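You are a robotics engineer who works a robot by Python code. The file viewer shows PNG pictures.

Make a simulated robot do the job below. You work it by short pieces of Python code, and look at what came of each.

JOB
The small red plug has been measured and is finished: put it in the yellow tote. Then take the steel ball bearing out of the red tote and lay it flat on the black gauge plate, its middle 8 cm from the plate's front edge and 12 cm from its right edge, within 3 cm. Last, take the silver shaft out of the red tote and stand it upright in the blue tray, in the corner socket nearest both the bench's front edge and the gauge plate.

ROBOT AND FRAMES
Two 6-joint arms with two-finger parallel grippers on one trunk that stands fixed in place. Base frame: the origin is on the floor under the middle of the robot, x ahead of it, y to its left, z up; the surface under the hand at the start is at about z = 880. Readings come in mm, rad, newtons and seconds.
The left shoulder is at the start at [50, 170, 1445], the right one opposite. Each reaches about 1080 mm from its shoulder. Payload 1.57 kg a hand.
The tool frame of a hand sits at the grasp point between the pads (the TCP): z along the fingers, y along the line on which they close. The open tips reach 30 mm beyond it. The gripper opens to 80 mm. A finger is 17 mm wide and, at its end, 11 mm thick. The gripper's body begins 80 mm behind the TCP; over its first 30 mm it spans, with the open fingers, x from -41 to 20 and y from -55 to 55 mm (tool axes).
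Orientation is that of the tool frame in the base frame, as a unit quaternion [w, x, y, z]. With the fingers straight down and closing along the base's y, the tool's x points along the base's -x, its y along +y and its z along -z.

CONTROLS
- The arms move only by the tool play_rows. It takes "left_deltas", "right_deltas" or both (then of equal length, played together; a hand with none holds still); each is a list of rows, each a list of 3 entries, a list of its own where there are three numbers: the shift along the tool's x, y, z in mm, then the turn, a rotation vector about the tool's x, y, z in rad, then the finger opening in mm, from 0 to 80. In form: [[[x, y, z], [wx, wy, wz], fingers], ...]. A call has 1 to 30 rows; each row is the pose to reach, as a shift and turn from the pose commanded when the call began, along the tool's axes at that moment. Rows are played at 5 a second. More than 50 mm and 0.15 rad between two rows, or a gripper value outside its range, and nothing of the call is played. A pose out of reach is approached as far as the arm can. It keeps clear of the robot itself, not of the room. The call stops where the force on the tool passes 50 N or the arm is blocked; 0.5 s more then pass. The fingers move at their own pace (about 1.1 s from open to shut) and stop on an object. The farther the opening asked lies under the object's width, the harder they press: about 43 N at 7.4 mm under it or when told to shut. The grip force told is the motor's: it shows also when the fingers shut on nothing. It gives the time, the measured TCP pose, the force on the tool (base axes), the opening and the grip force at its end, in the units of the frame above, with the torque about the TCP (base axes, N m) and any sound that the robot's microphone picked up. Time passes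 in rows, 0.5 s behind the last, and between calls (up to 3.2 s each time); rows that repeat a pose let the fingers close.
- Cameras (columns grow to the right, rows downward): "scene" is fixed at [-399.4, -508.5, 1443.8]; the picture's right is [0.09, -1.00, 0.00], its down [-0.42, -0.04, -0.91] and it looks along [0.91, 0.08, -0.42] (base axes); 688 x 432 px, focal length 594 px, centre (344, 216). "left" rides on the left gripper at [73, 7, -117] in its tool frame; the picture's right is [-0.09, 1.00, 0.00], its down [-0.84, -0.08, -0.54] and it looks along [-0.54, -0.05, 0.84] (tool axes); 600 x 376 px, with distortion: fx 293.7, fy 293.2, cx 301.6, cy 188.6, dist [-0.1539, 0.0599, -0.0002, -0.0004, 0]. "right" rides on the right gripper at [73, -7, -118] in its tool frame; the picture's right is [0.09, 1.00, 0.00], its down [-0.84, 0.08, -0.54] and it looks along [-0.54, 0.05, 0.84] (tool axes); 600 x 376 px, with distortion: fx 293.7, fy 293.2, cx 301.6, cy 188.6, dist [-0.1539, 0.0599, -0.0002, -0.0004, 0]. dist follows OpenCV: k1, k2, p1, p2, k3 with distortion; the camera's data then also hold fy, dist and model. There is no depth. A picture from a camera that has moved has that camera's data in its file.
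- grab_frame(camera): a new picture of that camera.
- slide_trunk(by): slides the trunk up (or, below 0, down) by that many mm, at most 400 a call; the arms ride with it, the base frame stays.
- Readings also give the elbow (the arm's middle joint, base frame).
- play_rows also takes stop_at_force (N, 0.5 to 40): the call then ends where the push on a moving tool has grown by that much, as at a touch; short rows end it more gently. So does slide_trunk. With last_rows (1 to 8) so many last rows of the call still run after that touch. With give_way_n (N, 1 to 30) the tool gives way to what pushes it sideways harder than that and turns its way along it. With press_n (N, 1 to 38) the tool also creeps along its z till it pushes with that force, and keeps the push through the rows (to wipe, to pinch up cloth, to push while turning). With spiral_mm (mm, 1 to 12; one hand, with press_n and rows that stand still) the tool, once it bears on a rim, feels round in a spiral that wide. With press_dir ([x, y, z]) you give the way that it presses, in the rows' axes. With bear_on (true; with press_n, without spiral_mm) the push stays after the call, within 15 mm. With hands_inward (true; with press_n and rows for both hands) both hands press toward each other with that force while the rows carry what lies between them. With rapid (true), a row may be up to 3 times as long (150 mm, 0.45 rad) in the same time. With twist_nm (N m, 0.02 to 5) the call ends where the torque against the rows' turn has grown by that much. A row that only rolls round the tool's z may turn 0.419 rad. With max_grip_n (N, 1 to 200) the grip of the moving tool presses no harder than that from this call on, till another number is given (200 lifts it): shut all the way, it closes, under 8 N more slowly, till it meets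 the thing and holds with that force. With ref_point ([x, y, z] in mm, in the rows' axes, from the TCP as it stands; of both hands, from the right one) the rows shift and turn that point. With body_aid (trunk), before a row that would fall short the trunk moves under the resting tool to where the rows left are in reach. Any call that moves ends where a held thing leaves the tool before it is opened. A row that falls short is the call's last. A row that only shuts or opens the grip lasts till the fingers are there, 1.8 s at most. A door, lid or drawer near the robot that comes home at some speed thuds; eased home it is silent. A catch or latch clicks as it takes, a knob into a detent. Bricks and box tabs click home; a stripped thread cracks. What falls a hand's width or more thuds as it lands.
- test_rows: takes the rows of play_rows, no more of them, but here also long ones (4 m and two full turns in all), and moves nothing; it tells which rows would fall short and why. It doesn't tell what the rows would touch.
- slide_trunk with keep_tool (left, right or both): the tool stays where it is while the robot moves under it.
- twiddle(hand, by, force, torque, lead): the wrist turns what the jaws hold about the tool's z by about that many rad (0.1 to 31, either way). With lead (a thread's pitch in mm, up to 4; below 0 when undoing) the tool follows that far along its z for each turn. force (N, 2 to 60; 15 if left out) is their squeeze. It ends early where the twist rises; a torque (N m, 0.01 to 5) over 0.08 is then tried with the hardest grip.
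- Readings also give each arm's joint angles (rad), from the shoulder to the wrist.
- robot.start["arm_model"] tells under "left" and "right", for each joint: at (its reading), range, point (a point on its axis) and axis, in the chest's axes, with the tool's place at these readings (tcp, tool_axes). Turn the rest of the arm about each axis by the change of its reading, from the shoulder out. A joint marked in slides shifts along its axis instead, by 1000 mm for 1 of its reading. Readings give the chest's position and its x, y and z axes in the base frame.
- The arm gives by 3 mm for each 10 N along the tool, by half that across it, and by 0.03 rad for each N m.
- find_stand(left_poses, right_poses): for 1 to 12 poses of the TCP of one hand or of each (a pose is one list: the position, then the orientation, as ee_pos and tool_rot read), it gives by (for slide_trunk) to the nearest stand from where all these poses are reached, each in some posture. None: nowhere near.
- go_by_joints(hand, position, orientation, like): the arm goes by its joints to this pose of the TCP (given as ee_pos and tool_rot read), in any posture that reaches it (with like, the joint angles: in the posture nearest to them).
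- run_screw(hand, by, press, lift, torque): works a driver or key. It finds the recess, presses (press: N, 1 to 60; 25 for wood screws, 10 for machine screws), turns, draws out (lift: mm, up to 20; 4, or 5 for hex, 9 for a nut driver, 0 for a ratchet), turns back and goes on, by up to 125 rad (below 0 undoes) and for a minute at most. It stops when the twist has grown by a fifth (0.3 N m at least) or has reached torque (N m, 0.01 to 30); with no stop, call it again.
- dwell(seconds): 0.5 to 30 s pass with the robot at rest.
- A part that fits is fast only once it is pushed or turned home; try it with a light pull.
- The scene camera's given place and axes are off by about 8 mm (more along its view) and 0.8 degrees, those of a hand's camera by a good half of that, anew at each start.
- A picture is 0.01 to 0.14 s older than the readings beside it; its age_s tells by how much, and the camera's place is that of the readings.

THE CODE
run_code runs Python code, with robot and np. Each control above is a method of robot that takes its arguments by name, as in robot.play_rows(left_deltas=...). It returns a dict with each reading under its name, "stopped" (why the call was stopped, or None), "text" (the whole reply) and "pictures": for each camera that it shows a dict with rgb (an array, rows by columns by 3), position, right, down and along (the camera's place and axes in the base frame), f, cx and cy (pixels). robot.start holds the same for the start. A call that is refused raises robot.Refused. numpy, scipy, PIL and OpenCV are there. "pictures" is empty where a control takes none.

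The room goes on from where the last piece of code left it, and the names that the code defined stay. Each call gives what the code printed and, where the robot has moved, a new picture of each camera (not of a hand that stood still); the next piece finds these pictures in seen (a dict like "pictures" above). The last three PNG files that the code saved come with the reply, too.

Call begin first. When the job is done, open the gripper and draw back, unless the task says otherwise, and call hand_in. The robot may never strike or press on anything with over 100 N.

Request:
begin()

```text
The code runs in /workdir/runs/start0.
t: 0.0
left_ee_pos: [792.6, 169.9, 1224.2]
left_tool_rot: [0.0, -0.001, 1.0, 0.0]
left_ft_force: [-0.5, 0.2, -0.3]
left_wrist_torque: [0.05, 0.01, 0.0]
left_grip_width: 80.1
left_gripper_force: 0.0
left_joint angles: [0.0, 0.0, 0.161, 0.182, 0.0, -1.571, 0.0]
left_elbow: [692.1, 173.0, 1445.6]
right_ee_pos: [463.7, -660.8, 1224.2]
right_tool_rot: [0.0, -0.001, 1.0, 0.001]
right_ft_force: [0.7, 0.7, 0.1]
right_wrist_torque: [-0.03, 0.02, 0.01]
right_grip_width: 80.2
right_gripper_force: 0.1
right_joint angles: [0.871, 0.0, 0.12, 0.12, 0.0, -1.571, -0.871]
right_elbow: [398.2, -581.8, 1443.3]
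trunk travel left (down, up): [-950.0, 20.0]
chest position: [0.7, -0.8, 1444.7]
chest axes: [[1.0, 0.0004, -0.0005], [-0.0004, 1.0, 0.0007], [0.0005, -0.0007, 1.0]]
at 0 s; pictures: scene, right, left
```

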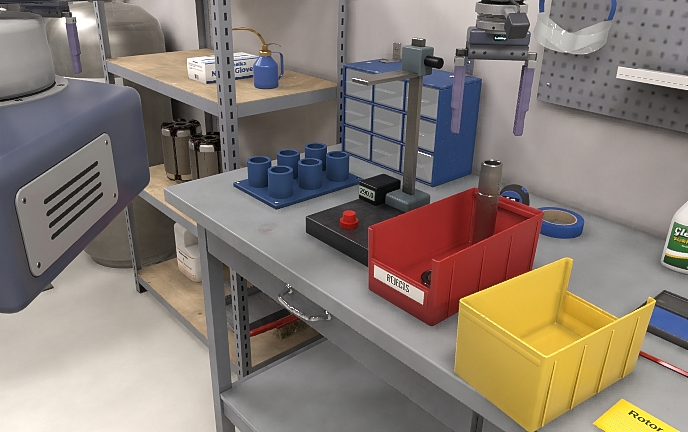

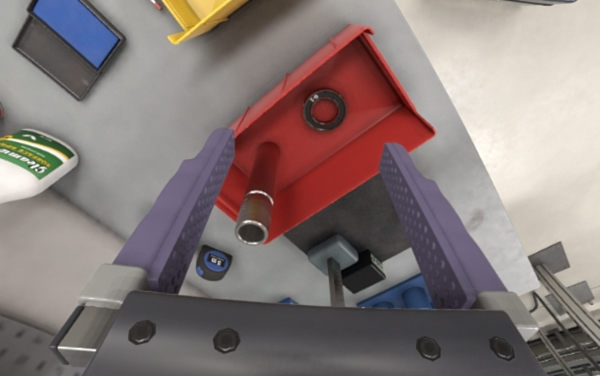

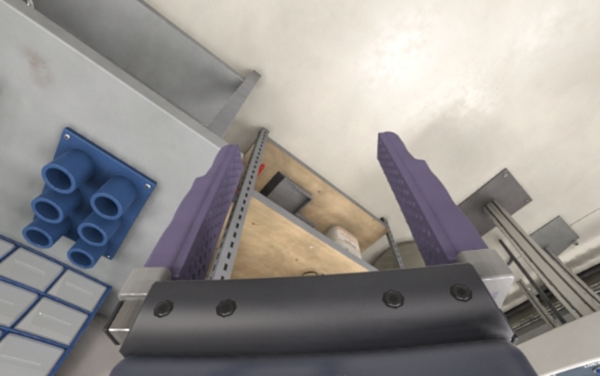

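```python
from PIL import Image
import cv2, json
print(robot.start.keys())
for k,v in robot.start['pictures'].items():
    print(k,{a:b for a,b in v.items() if a!='rgb'})
print(robot.start['arm_model'])
def save(p,name,s=2,box=None):
    im=Image.fromarray(np.asarray(p['rgb']).astype(np.uint8))
    if box: im=im.crop(box)
    im=im.resize((int(im.width*s),int(im.height*s)),Image.LANCZOS); im.save(name)
P0=robot.start['pictures']
save(P0['scene'],'s.png',2.5); save(P0['right'],'r.png',2.5); save(P0['left'],'l.png',2.5)
```

```text
dict_keys(['stopped', 'text', 't', 'left_ee_pos', 'left_tool_rot', 'left_ft_force', 'left_wrist_torque', 'left_grip_width', 'left_gripper_force', 'left_joint angles', 'left_elbow', 'right_ee_pos', 'right_tool_rot', 'right_ft_force', 'right_wrist_torque', 'right_grip_width', 'right_gripper_force', 'right_joint angles', 'right_elbow', 'trunk travel left (down, up)', 'chest position', 'chest axes', 'pictures', 'arm_model'])
scene {'position': array([-399.4, -508.5, 1443.8]), 'right': array([ 0.0886, -0.9961,  0.    ]), 'down': array([-0.4154, -0.0369, -0.9089]), 'along': array([ 0.9053,  0.0805, -0.417 ]), 'f': 593.5, 'cx': 344.0, 'cy': 216.0, 'age_s': 0.097}
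right {'position': array([ 389.5, -666.3, 1341.4]), 'right': array([-0.0926,  0.9957,  0.0016]), 'down': array([0.8373, 0.0769, 0.5414]), 'along': array([ 0.539 ,  0.0515, -0.8408]), 'f': 293.7, 'cx': 301.6, 'cy': 188.6, 'fy': 293.2, 'dist': array([-0.1539,  0.0599, -0.0002, -0.0004,  0.    ]), 'model': 'radial', 'age_s': 0.097}
left {'position': array([ 719. ,  175.2, 1342.1]), 'right': array([9.120e-02, 9.958e-01, 2.000e-04]), 'down': array([ 0.8374, -0.0768,  0.5411]), 'along': array([ 0.5388, -0.0492, -0.841 ]), 'f': 293.7, 'cx': 301.6, 'cy': 188.6, 'fy': 293.2, 'dist': array([-0.1539,  0.0599, -0.0002, -0.0004,  0.    ]), 'model': 'radial', 'age_s': 0.107}
{'left': {'at': [0.0, 0.0, 0.16109, 0.18151, 0.0, -1.5708, 0.0], 'range': [[-1.8675, 1.8675], [0.0, 0.0], [0.0, 0.24435], [0.0, 0.24435], [-2.86234, 2.86234], [-2.00713, 2.00713], [-3.00197, 3.00197]], 'point': [[49.3, 170.9, -109.4], [49.3, 171.0, 0.6], [490.4, 171.0, 0.8], [691.8, 171.0, 0.9], [691.8, 171.0, 0.9], [791.8, 171.0, 1.0], [791.9, 171.0, -64.0]], 'axis': [[-0.0005, 0.0007, 1.0], [0.0, 0.0, 0.0], [1.0, 0.0, 0.0005], [1.0, 0.0, 0.0005], [-1.0, 0.0, -0.0005], [0.0, -1.0, 0.0006], [-0.0005, 0.0006, 1.0]], 'slides': [False, False, True, True, False, False, False], 'tcp': [791.9, 170.9, -219.0], 'tool_axes': [[-1.0, 0.0, -0.0005], [0.0, 1.0, -0.0006], [0.0005, -0.0006, -1.0]]}, 'right': {'at': [0.87074, 0.0, 0.12008, 0.12008, 0.0, -1.5708, -0.87109], 'range': [[-1.8675, 1.8675], [0.0, 0.0], [0.0, 0.24435], [0.0, 0.24435], [-2.86234, 2.86234], [-2.00713, 2.00713], [-3.00197, 3.00197]], 'point': [[49.3, -169.1, -109.2], [49.3, -169.0, 0.8], [307.0, -475.0, 1.2], [397.2, -582.1, 1.3], [397.2, -582.1, 1.3], [461.7, -658.6, 1.4], [461.7, -658.6, -63.6]], 'axis': [[0.0005, -0.0007, -1.0], [0.0, 0.0, 0.0], [0.6443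, -0.7648, 0.0009], [0.6443, -0.7648, 0.0009], [0.6443, -0.7648, 0.0009], [-0.7648, -0.6443, 0.0001], [0.0004, -0.0007, -1.0]], 'slides': [False, False, True, True, False, False, False], 'tcp': [461.7, -658.7, -218.6], 'tool_axes': [[-1.0, -0.0004, -0.0004], [-0.0004, 1.0, -0.0007], [0.0004, -0.0007, -1.0]]}}
at 0 s; pictures: s.png, r.png, l.png
```

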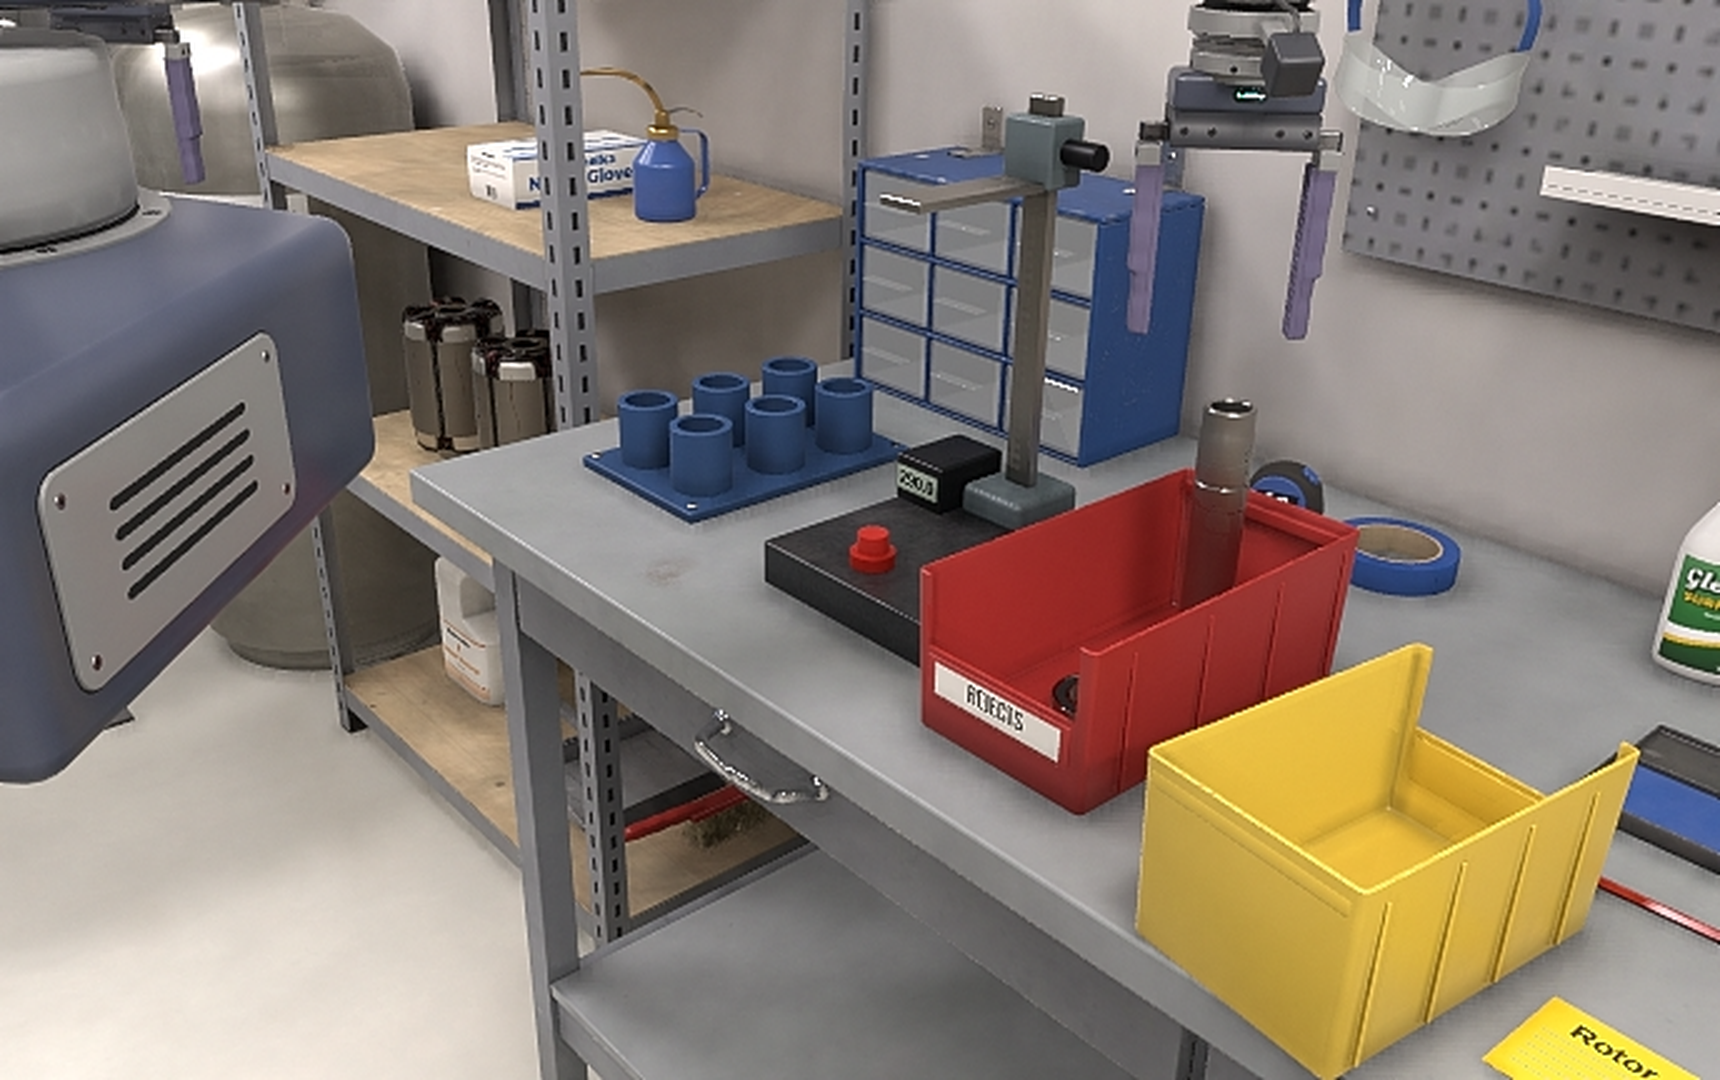

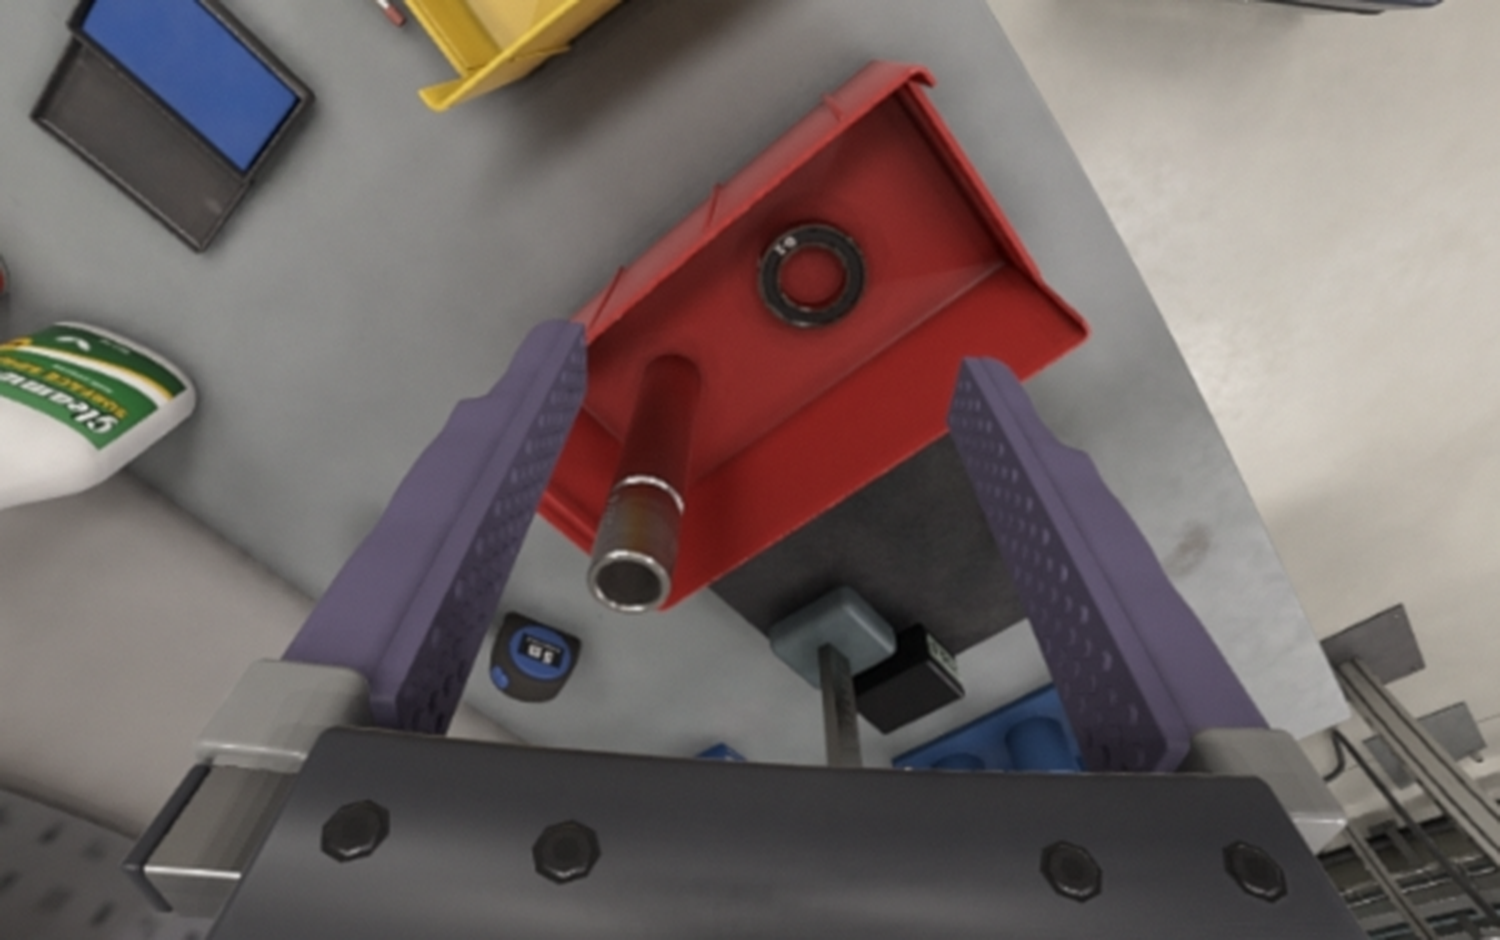

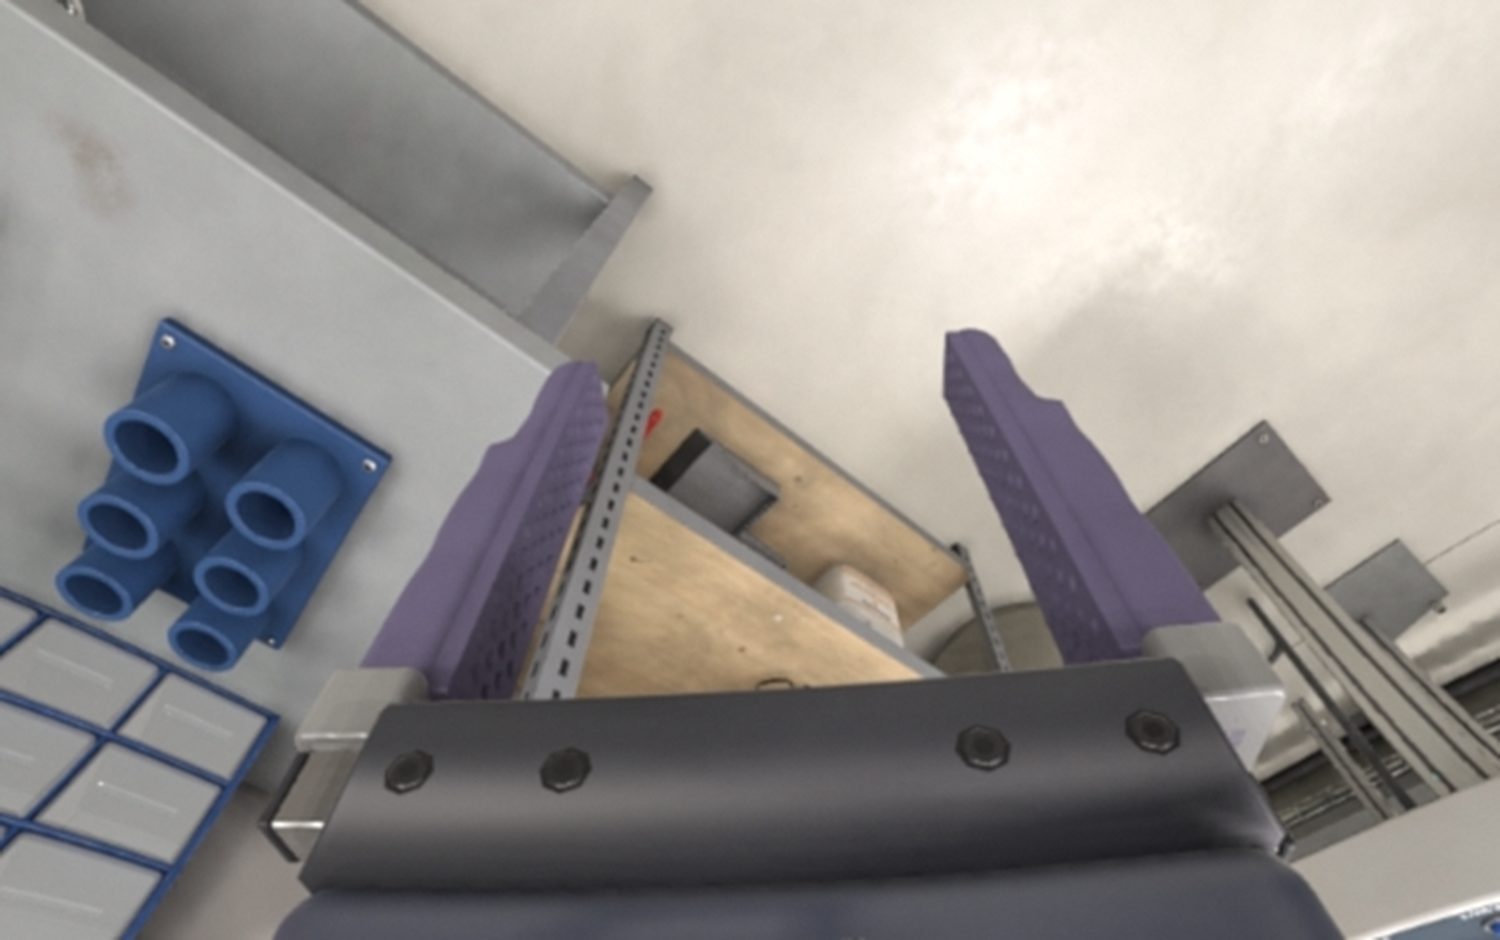

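```python
from scipy.spatial.transform import Rotation as Rot
def Kd(p):
    K=np.array([[p['f'],0,p['cx']],[0,p.get('fy',p['f']),p['cy']],[0,0,1.]])
    d=np.array(p.get('dist',np.zeros(5)),float)
    return K,d
def Rc(p): return np.stack([p['right'],p['down'],p['along']],1).astype(float)
def ray(p,uv):
    K,d=Kd(p)
    n=cv2.undistortPointsIter(np.array([[uv]],float),K,d,None,None,(3,100,1e-9))[0,0]
    v=Rc(p)@np.array([n[0],n[1],1.]); return np.array(p['position'],float),v/np.linalg.norm(v)
def onz(p,uv,z):
    o,v=ray(p,uv); return o+v*(z-o[2])/v[2]
def tri(*obs):
    A=np.zeros((3,3));b=np.zeros(3);rs=[]
    for p,uv in obs:
        o,v=ray(p,uv);M=np.eye(3)-np.outer(v,v);A+=M;b+=M@o;rs.append((o,M))
    X=np.linalg.solve(A,b)
    return X.round(1),[round(float(np.linalg.norm(M@(X-o))),1) for o,M in rs]
def proj(p,X):
    K,d=Kd(p);X=np.atleast_2d(X).astype(float)
    Xc=(X-p['position'])@Rc(p)
    return cv2.projectPoints(Xc,np.zeros(3),np.zeros(3),K,d)[0][:,0]
np.set_printoptions(suppress=True,precision=2)
S,R,L=P0['scene'],P0['right'],P0['left']
k=2.5
def q(a,b): return (a/k-0.3,b/k-0.3)
print('shaft top',tri((S,q(1228,408)),(R,q(629,581))))
print('red front-left top',tri((S,q(925,568)),(R,q(1088,332))))
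print('red front-right top',tri((S,q(1087,655)),(R,q(930,75))))
print('red back-left top',tri((S,q(1188,470)),(R,q(665,607))))
print('tray front-right corner',tri((S,q(692,516)),(L,q(166,319))))
print('tray front-left corner',tri((S,q(585,459)),(L,q(391,459))))
print('socket',tri((S,q(701,425)),(L,q(147,444))))
print('socket FL',tri((S,q(647,400)),(L,q(265,514))))
print('socket BR',tri((S,q(843,386)),(L,q(94,592))))
print('bench corner',onz(S,q(412,470),880),onz(S,q(1260,1075),880))
print('bearing',onz(R,q(812,274),895))
print('plug',onz(S,q(872,533),945),onz(S,q(872,562),920))
print('plate',onz(S,q(766,541),915),onz(S,q(766,580),880),onz(S,q(920,665),880))
for n,uv in dict(yFL=(1138,930),yFR=(1345,1078),yBR=(1582,930)).items(): print(n,onz(S,q(*uv),880))
for n,uv in dict(rFL=(922,722),rFR=(1082,814)).items(): print(n,onz(S,q(*uv),880))
```

```text
shaft top (array([ 617.2, -691.4, 1089.1]), [11.2, 11.2])
red front-left top (array([ 510.3, -477.3, 1001.8]), [7.1, 7.1])
red front-right top (array([ 402.2, -582.6, 1001.2]), [7.2, 7.2])
red back-left top (array([ 717.5, -681.9, 1000.2]), [10.9, 10.9])
tray front-right corner (array([ 842.1, -242.7,  892.9]), [2.5, 2.5])
tray front-left corner (array([ 963.5, -111.6,  898.9]), [4.3, 4.3])
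socket (array([ 904.3, -241.8,  959.3]), [1.8, 1.8])
socket FL (array([ 962.2, -178.1,  963.3]), [3.1, 3.1])
socket BR (array([1026.3, -364. ,  959.8]), [0.9, 0.9])
bench corner [956.02  70.18 880.  ] [ 191.14 -660.63  880.  ]
bearing [ 526.05 -617.07  895.  ]
plug [ 699.39 -420.    945.  ] [ 696.91 -420.29  920.  ]
plate [ 740.93 -325.83  915.  ] [ 736.59 -325.53  880.  ] [ 599.95 -465.47  880.  ]
yFL [ 299.82 -607.69  880.  ]
yFR [ 192.89 -703.43  880.  ]
yBR [ 322.63 -864.09  880.  ]
rFL [ 516.95 -471.26  880.  ]
rFR [ 412.95 -580.69  880.  ]
at 0 s; pictures: none, as the robot has not moved
```

```python
for rows in ([[[0,0,20],[0,0,0],80]],[[[0,0,50],[0,0,0],80]],[[[0,0,100],[0,0,0],80]],[[[0,0,300],[0,0,0],80]],[[[0,0,-20],[0,0,0],80]],[[[0,0,0],[0,0,0.8],80]]):
    r=robot.test_rows(right_deltas=rows); print(rows,r['text'])
print('gauge', tri((S,q(1022,483)),(R,q(832,650))))
```

```text
[[[0, 0, 20], [0, 0, 0], 80]] right hand would fall short: row 1 (row 1: the arm can't take that pose from this posture; short by 20.0 mm and 0.0 rad; no clear posture reaches the last pose from here; with body_aid the robot looks for a place from which the rows are in reach)
[[[0, 0, 50], [0, 0, 0], 80]] right hand would fall short: row 1 (row 1: the arm can't take that pose from this posture; short by 49.0 mm and 0.0 rad; the last pose is in reach with the trunk moved by -50.0 mm; with body_aid the robot looks for a place from which the rows are in reach)
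[[[0, 0, 100], [0, 0, 0], 80]] right hand would fall short: row 1 (row 1: the arm can't take that pose from this posture; short by 99.0 mm and 0.0 rad; the last pose is in reach with the trunk moved by -100.0 mm; with body_aid the robot looks for a place from which the rows are in reach)
[[[0, 0, 300], [0, 0, 0], 80]] right hand would fall short: row 1 (row 1: the arm can't take that pose from this posture; short by 299.0 mm and 0.0 rad; the last pose is in reach with the trunk moved by -300.0 mm; with body_aid the robot looks for a place from which the rows are in reach)
[[[0, 0, -20], [0, 0, 0], 80]] right hand would fall short: row 1 (row 1: the arm can't take that pose from this posture; short by 20.0 mm and 0.0 rad; no clear posture reaches the last pose from here; with body_aid the robot looks for a place from which the rows are in reach)
[[[0, 0, 0], [0, 0, 0.8], 80]] every row is in reach
gauge (array([ 813.9, -553.9,  940.1]), [12.6, 12.6])
at 0 s; pictures: scene
```

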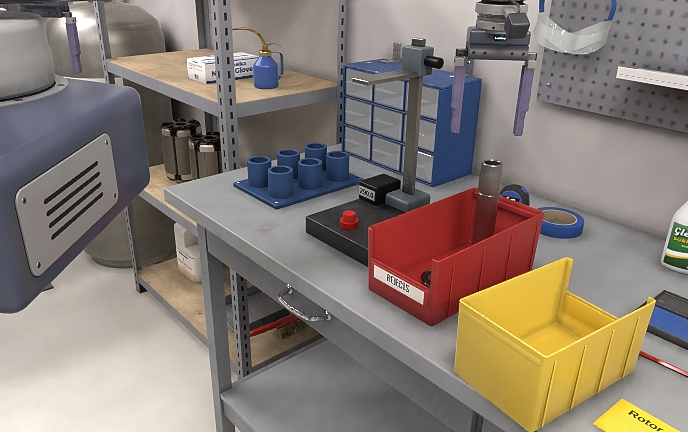

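```python
def on_vert(p,uv,xy):
    o,v=ray(p,uv); t=np.dot(np.array(xy)-o[:2],v[:2])/np.dot(v[:2],v[:2]); return o+t*v
cb=onz(S,q(1022,483),945);print('col base',cb)
print('col top',on_vert(S,q(1046,97),cb[:2]))
print('slider bottom',on_vert(S,q(1040,185),cb[:2]))
for z in (1180,1195,1205,1215): print(z,onz(S,q(882,203),z),onz(S,q(1020,190),z))
save(S,'s.png',6,(290,20,480,250))
```

```text
col base [ 817.59 -542.9   945.  ]
col top [ 817.46 -546.89 1274.04]
slider bottom [ 817.5  -545.63 1205.26]
1180 [ 857.58 -414.79 1180.  ] [ 922.6  -531.58 1180.  ]
1195 [ 786.11 -420.12 1195.  ] [ 847.43 -530.27 1195.  ]
1205 [ 738.46 -423.67 1205.  ] [ 797.32 -529.4  1205.  ]
1215 [ 690.81 -427.23 1215.  ] [ 747.2  -528.52 1215.  ]
at 0 s; pictures: s.png
```

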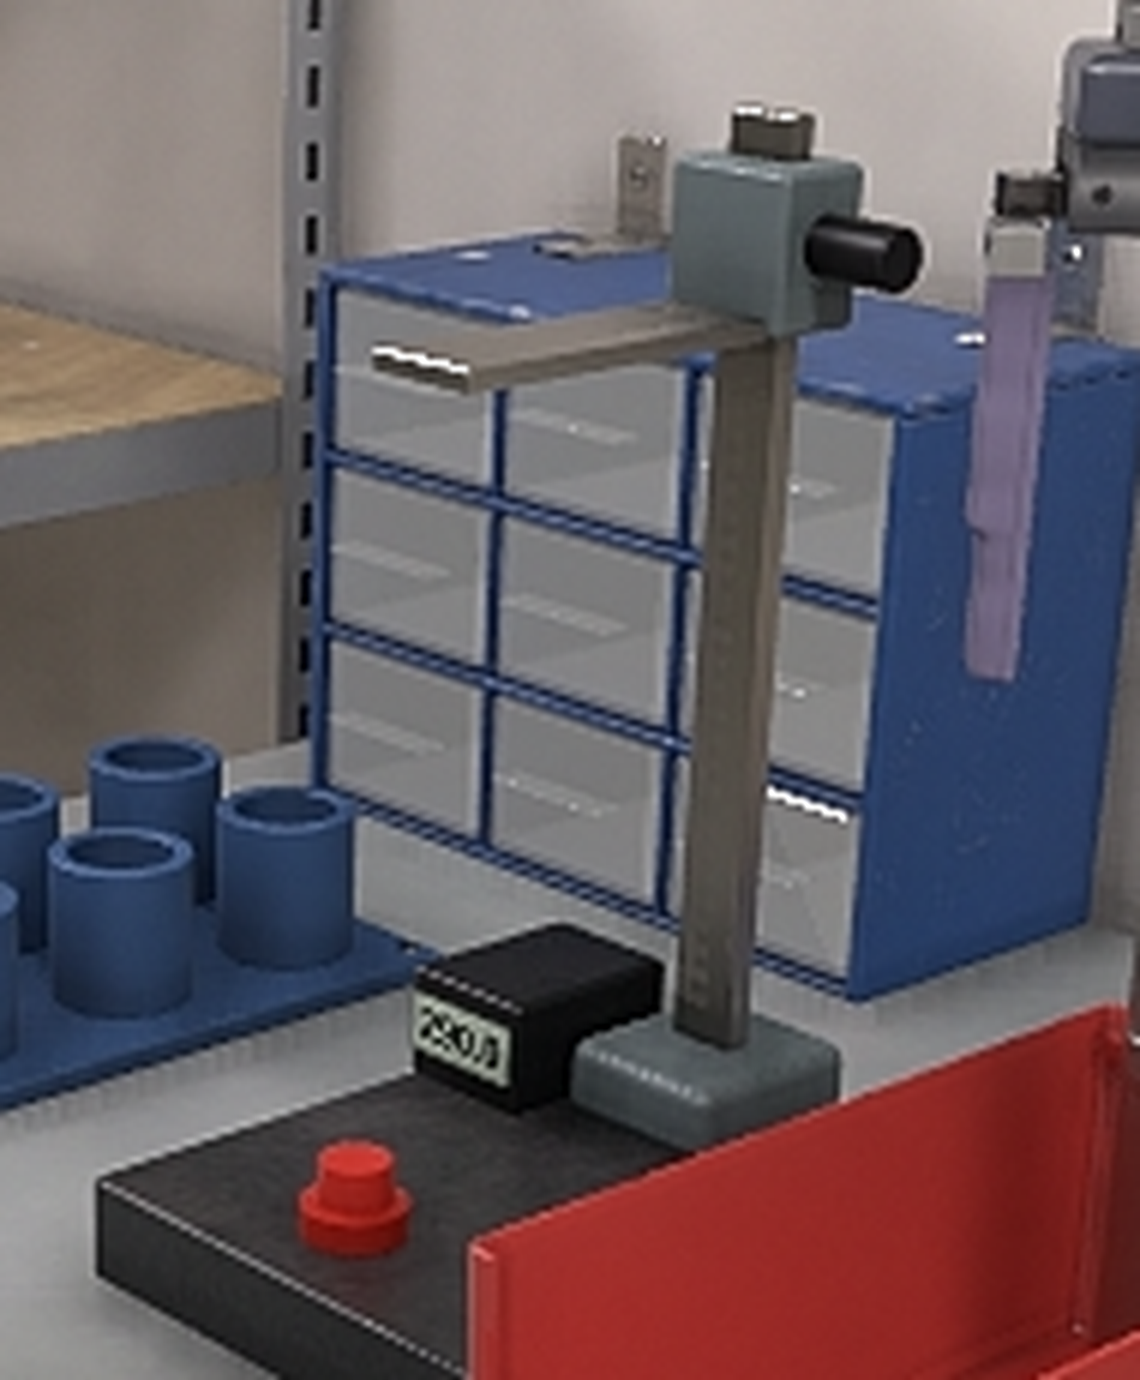

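```python
ST=dict(robot.start)
def upd(r):
    for a,b in r.items():
        if a not in('pictures',): ST[a]=b
    return r
def pose(h):
    w,x,y,z=ST[h+'_tool_rot']; return np.array(ST[h+'_ee_pos'],float),Rot.from_quat([x,y,z,w]).as_matrix()
R0=np.diag([-1.,1,-1])
def ori(yaw,tilt=0,roll=0):
    return Rot.from_euler('z',yaw,degrees=True).as_matrix()@Rot.from_euler('y',-tilt,degrees=True).as_matrix()@R0@Rot.from_euler('z',roll,degrees=True).as_matrix()
GR={'left':80,'right':80}
LW=220.
def mkrows(h,xy,Rm=None,g=None,step=25,astep=0.10,hold=1):
    p,Ra=pose(h)
    if Rm is None: Rm=Ra
    if g is None: g=GR[h]
    wz=p[2]-LW*Ra[2,2]
    xy=np.array(xy[:2],float)
    rv=Rot.from_matrix(Ra.T@Rm).as_rotvec()
    n=int(max(1,np.ceil(np.linalg.norm(xy-p[:2])/step),np.ceil(np.linalg.norm(rv)/astep)))
    n=min(n,30-hold)
    rows=[]
    for i in range(1,n+1):
        s=i/n; Ri=Ra@Rot.from_rotvec(rv*s).as_matrix()
        pi=np.r_[p[:2]+(xy-p[:2])*s, wz+LW*Ri[2,2]]
        rows.append([(Ra.T@(pi-p)).tolist(),(rv*s).tolist(),float(g)])
    return rows+[rows[-1]]*hold
def show(h='right'):
    p,Ra=pose(h)
    print(h,'t',ST['t'],'p',p,'z',Ra[:,2].round(3),'yaw(y)',round(np.degrees(np.arctan2(Ra[1,1],Ra[0,1]))-90,1),'F',ST[h+'_ft_force'],'T',ST[h+'_wrist_torque'],'w',ST[h+'_grip_width'],'gf',ST[h+'_gripper_force'],'stop',ST['stopped'])
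    for l in ST['text'].split('\n'):
        if any(w in l.lower() for w in('sound','short','heard','thud','click')): print('  !!',l)
def mv(h,xy,Rm=None,g=None,step=25,astep=0.10,hold=1,test=True,**kw):
    rows=mkrows(h,xy,Rm,g,step,astep,hold)
    if test:
        t=robot.test_rows(**{h+'_deltas':rows})['text']
        if 'every row' not in t: print('TEST:',t); raise RuntimeError('not reachable')
    if g is not None: GR[h]=g
    r=upd(robot.play_rows(**{h+'_deltas':rows},**kw)); show(h); return r
def trunk(by,**kw):
    r=upd(robot.slide_trunk(by=float(by),**kw)); show('right'); return r
def toz(z,**kw): return trunk(z-pose('right')[0][2],**kw)
V={}
def snap(name,cam='right',s=2.5,sv=True):
    r=robot.grab_frame(camera=cam); p=r['pictures'][cam]
    if cam!='scene':
        if cam+'_ee_pos' in r: upd(r)
        p['tp'],p['tR']=pose(cam)
    V[name]=p
    if sv: save(p,name+'.png',s)
    return p
snap('a0',sv=False)
mv('right',(464,-600),ori(-46))
snap('a1')
print(ST['text'])
```

```text
right t 2.3 p [ 464.8 -599.  1224.3] z [ 0.   -0.01 -1.  ] yaw(y) -46.1 F [0.3, -0.1, -0.5] T [0.0, 0.02, 0.03] w 80.2 gf 0.0 stop None
t: 2.3
left_ee_pos: [792.6, 169.9, 1224.2]
left_tool_rot: [-0.001, -0.001, 1.0, 0.001]
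left_ft_force: [-0.2, -1.9, 0.1]
left_wrist_torque: [0.0, 0.0, -0.04]
left_grip_width: 80.1
left_gripper_force: 0.2
left_joint angles: [0.0, 0.0, 0.161, 0.182, 0.0, -1.571, 0.0]
left_elbow: [696.5, 173.4, 1445.7]
right_ee_pos: [464.8, -599.0, 1224.3]
right_tool_rot: [0.003, 0.391, 0.92, -0.003]
right_ft_force: [0.3, -0.1, -0.5]
right_wrist_torque: [0.0, 0.02, 0.03]
right_grip_width: 80.2
right_gripper_force: 0.0
right_joint angles: [0.803, 0.0, 0.096, 0.096, -0.002, -1.564, 0.002]
right_elbow: [391.8, -524.9, 1442.7]
right joints allow a turn about the tool's z of: [2.967, -2.967]
trunk travel left (down, up): [-950.0, 20.0]
chest position: [0.6, -0.7, 1444.7]
chest axes: [[1.0, 0.0, -0.0004], [0.0, 1.0, 0.0006], [0.0004, -0.0006, 1.0]]
at 2 s; pictures: scene, right, a1.png
```

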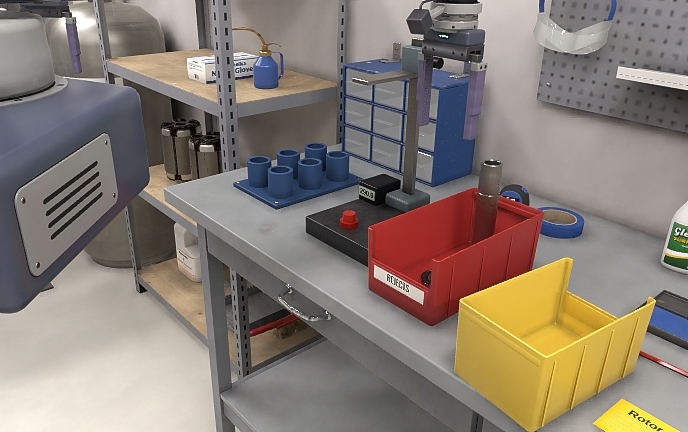

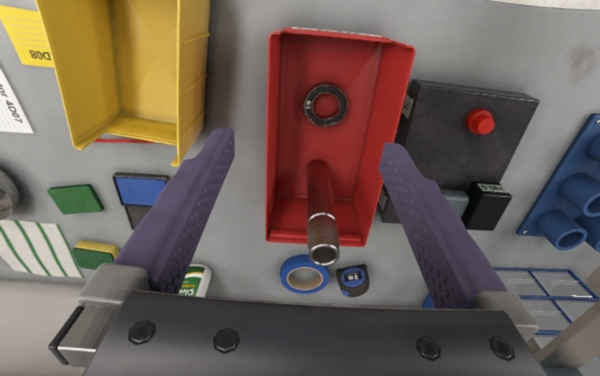

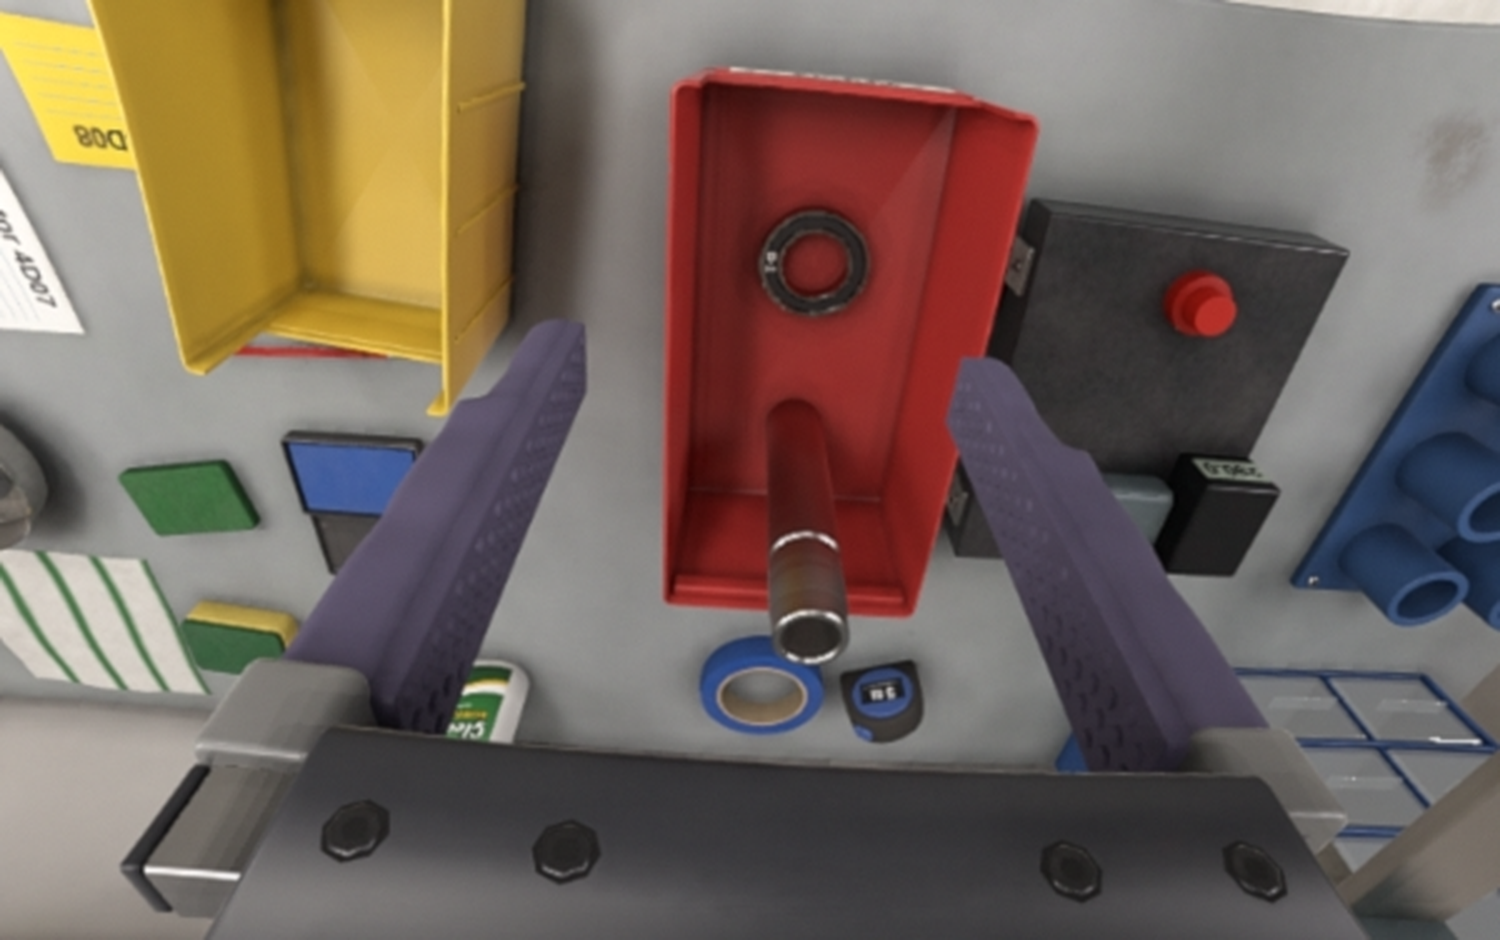

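```python
mv('right',(520,-440),ori(-46),hold=3); snap('a2')
mv('right',(610,-330),ori(-46),hold=3); snap('a3')
mv('right',(760,-170),ori(-46),hold=3); snap('a4')
```

```text
right t 4.8 p [ 514.5 -451.9 1224.4] z [-0.    0.01 -1.  ] yaw(y) -46.1 F [-0.7, 0.5, -0.4] T [-0.01, -0.02, 0.03] w 80.2 gf 0.0 stop None
  !! right hand out of reach, approached as far as the arm can: row 7 (row 7: the arm can't take that pose from this posture; short by 13.0 mm and 0.0 rad)
right t 7.1 p [ 609.7 -329.5 1224.2] z [-0. -0. -1.] yaw(y) -46.1 F [-0.5, -0.2, 1.2] T [-0.05, 0.0, 0.0] w 80.2 gf 0.0 stop None
right t 7.6 p [ 618.7 -321.1 1224.5] z [-0. -0. -1.] yaw(y) -46.1 F [0.1, 0.8, 0.0] T [-0.03, -0.01, 0.03] w 80.2 gf 0.0 stop None
  !! right hand out of reach, approached as far as the arm can: row 1 (row 1: the arm can't take that pose from this posture; short by 13.0 mm and 0.0 rad)
at 8 s; pictures: scene, right, a2.png, a3.png, a4.png
```

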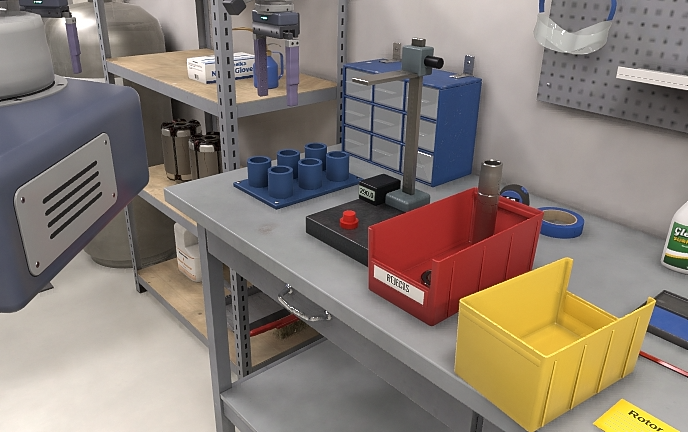

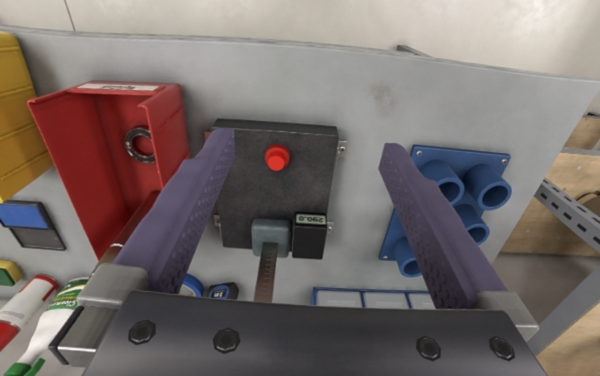

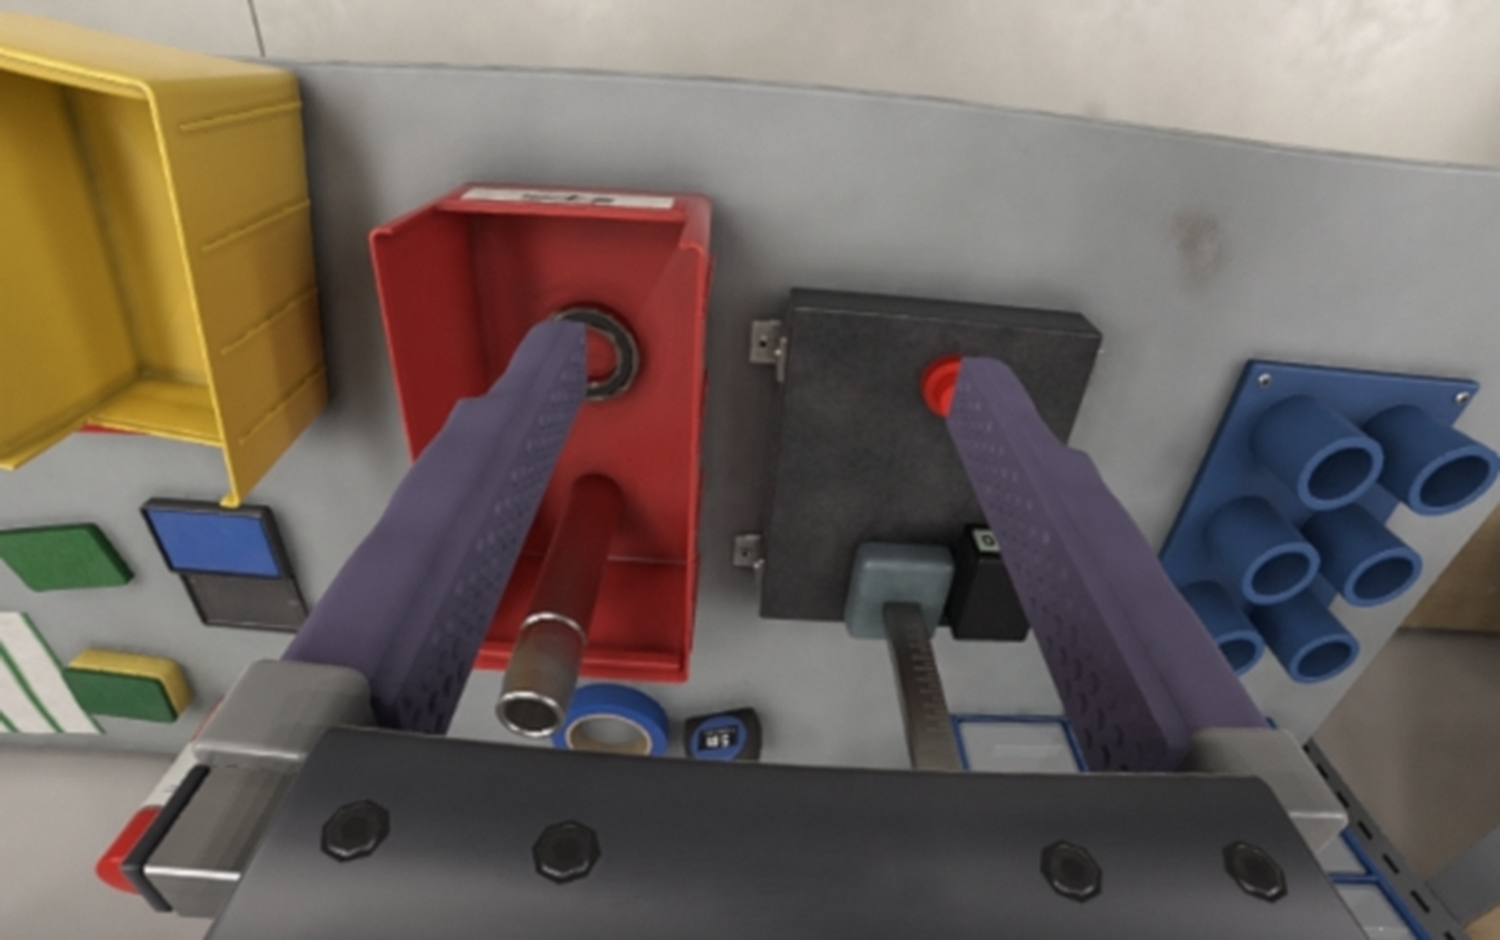

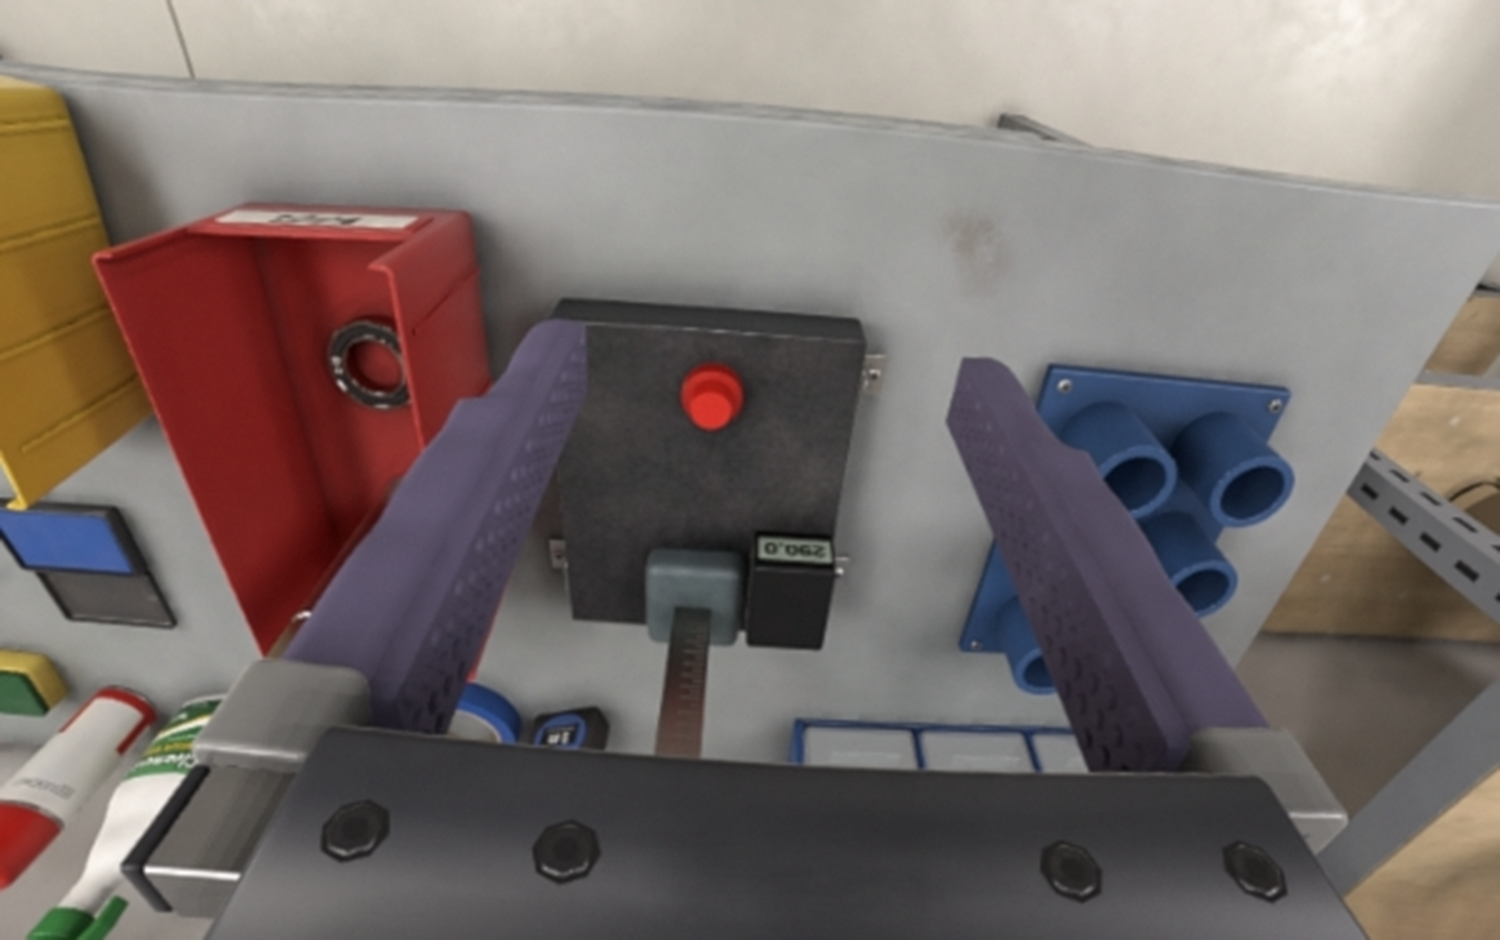

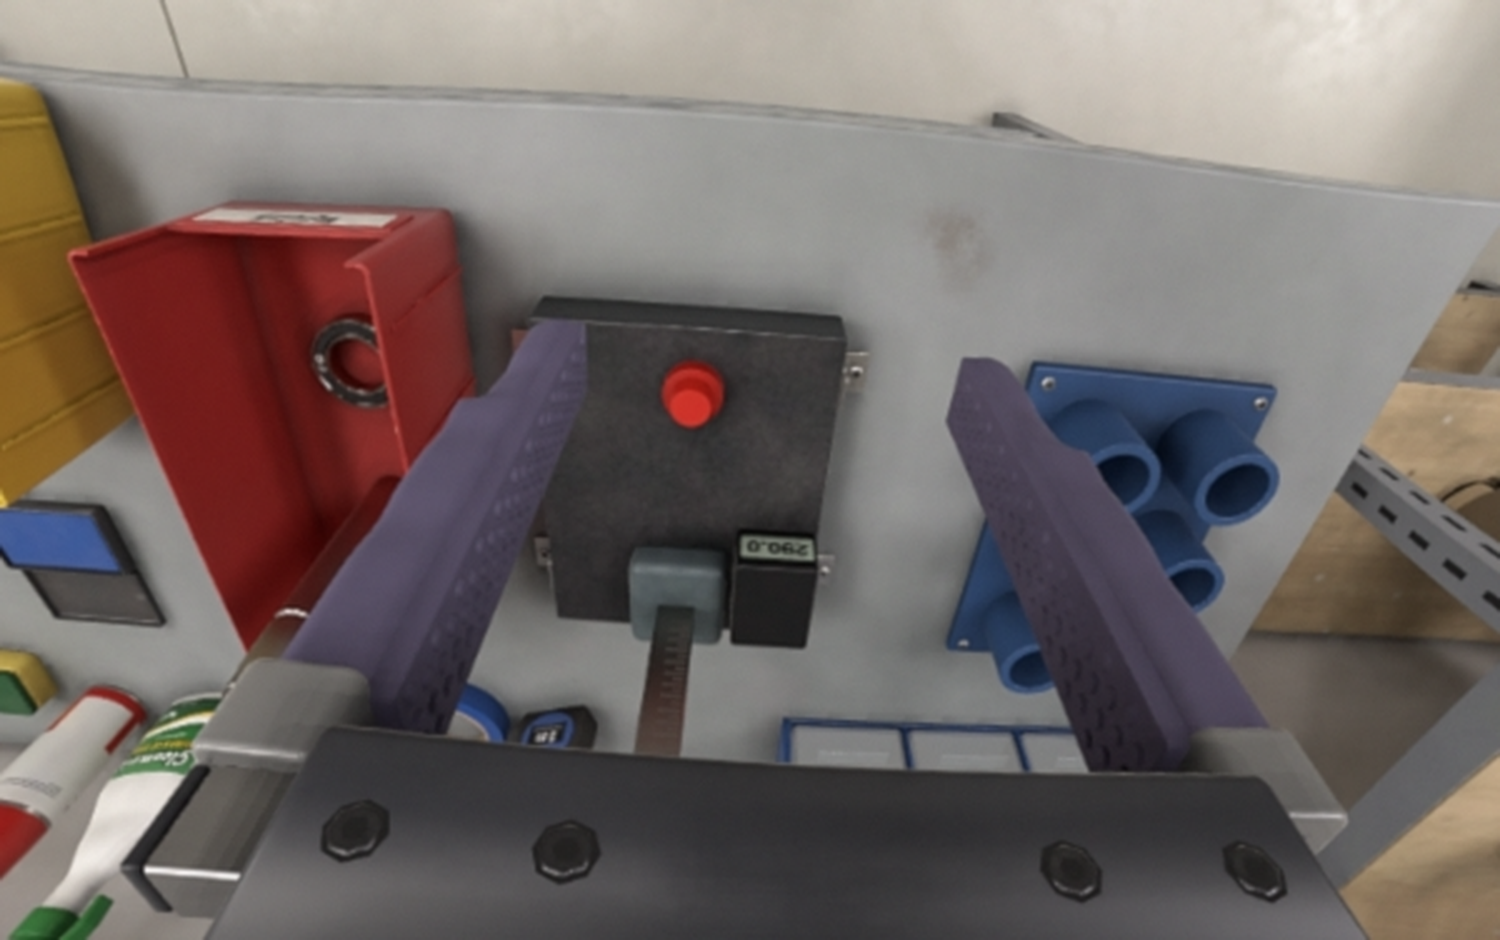

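```python
print(pose('right'))
r=mv('right',(760,-170),ori(-46),hold=3); print(r['text'])
snap('a5')
```

```text
(array([ 618.7, -321.1, 1224.5]), array([[-0.69,  0.72, -0.  ],
       [ 0.72,  0.69, -0.  ],
       [ 0.  , -0.  , -1.  ]]))
right t 8.5 p [ 655.4 -279.8 1223.8] z [ 0.   -0.01 -1.  ] yaw(y) -45.9 F [-0.8, 0.4, 0.5] T [0.01, -0.02, 0.02] w 80.2 gf 0.1 stop None
  !! right hand out of reach, approached as far as the arm can: row 3 (row 3: the arm can't take that pose from this posture; short by 12.0 mm and 0.0 rad)
t: 8.5
left_ee_pos: [794.1, 169.4, 1224.5]
left_tool_rot: [-0.001, -0.001, 1.0, 0.001]
left_ft_force: [0.3, 0.1, 0.7]
left_wrist_torque: [-0.02, -0.05, 0.02]
left_grip_width: 80.1
left_gripper_force: 0.0
left_joint angles: [0.0, 0.0, 0.161, 0.182, 0.0, -1.571, 0.0]
left_elbow: [696.5, 173.4, 1445.7]
right_ee_pos: [655.4, -279.8, 1223.8]
right_tool_rot: [0.002, 0.39, 0.921, -0.002]
right_ft_force: [-0.8, 0.4, 0.5]
right_wrist_torque: [0.01, -0.02, 0.02]
right_grip_width: 80.2
right_gripper_force: 0.1
right_joint angles: [0.178, 0.0, 0.106, 0.106, -0.003, -1.567, 0.625]
right_elbow: [556.0, -263.2, 1445.7]
right hand out of reach, approached as far as the arm can: row 3 (row 3: the arm can't take that pose from this posture; short by 12.0 mm and 0.0 rad)
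right joints allow a turn about the tool's z of: [2.269, -3.491]
trunk travel left (down, up): [-950.0, 20.0]
chest position: [0.4, 0.3, 1445.1]
chest axes: [[1.0, -0.0001, -0.0007], [0.0001, 1.0, 0.0001], [0.0007, -0.0001, 1.0]]
at 9 s; pictures: scene, right, a5.png
```

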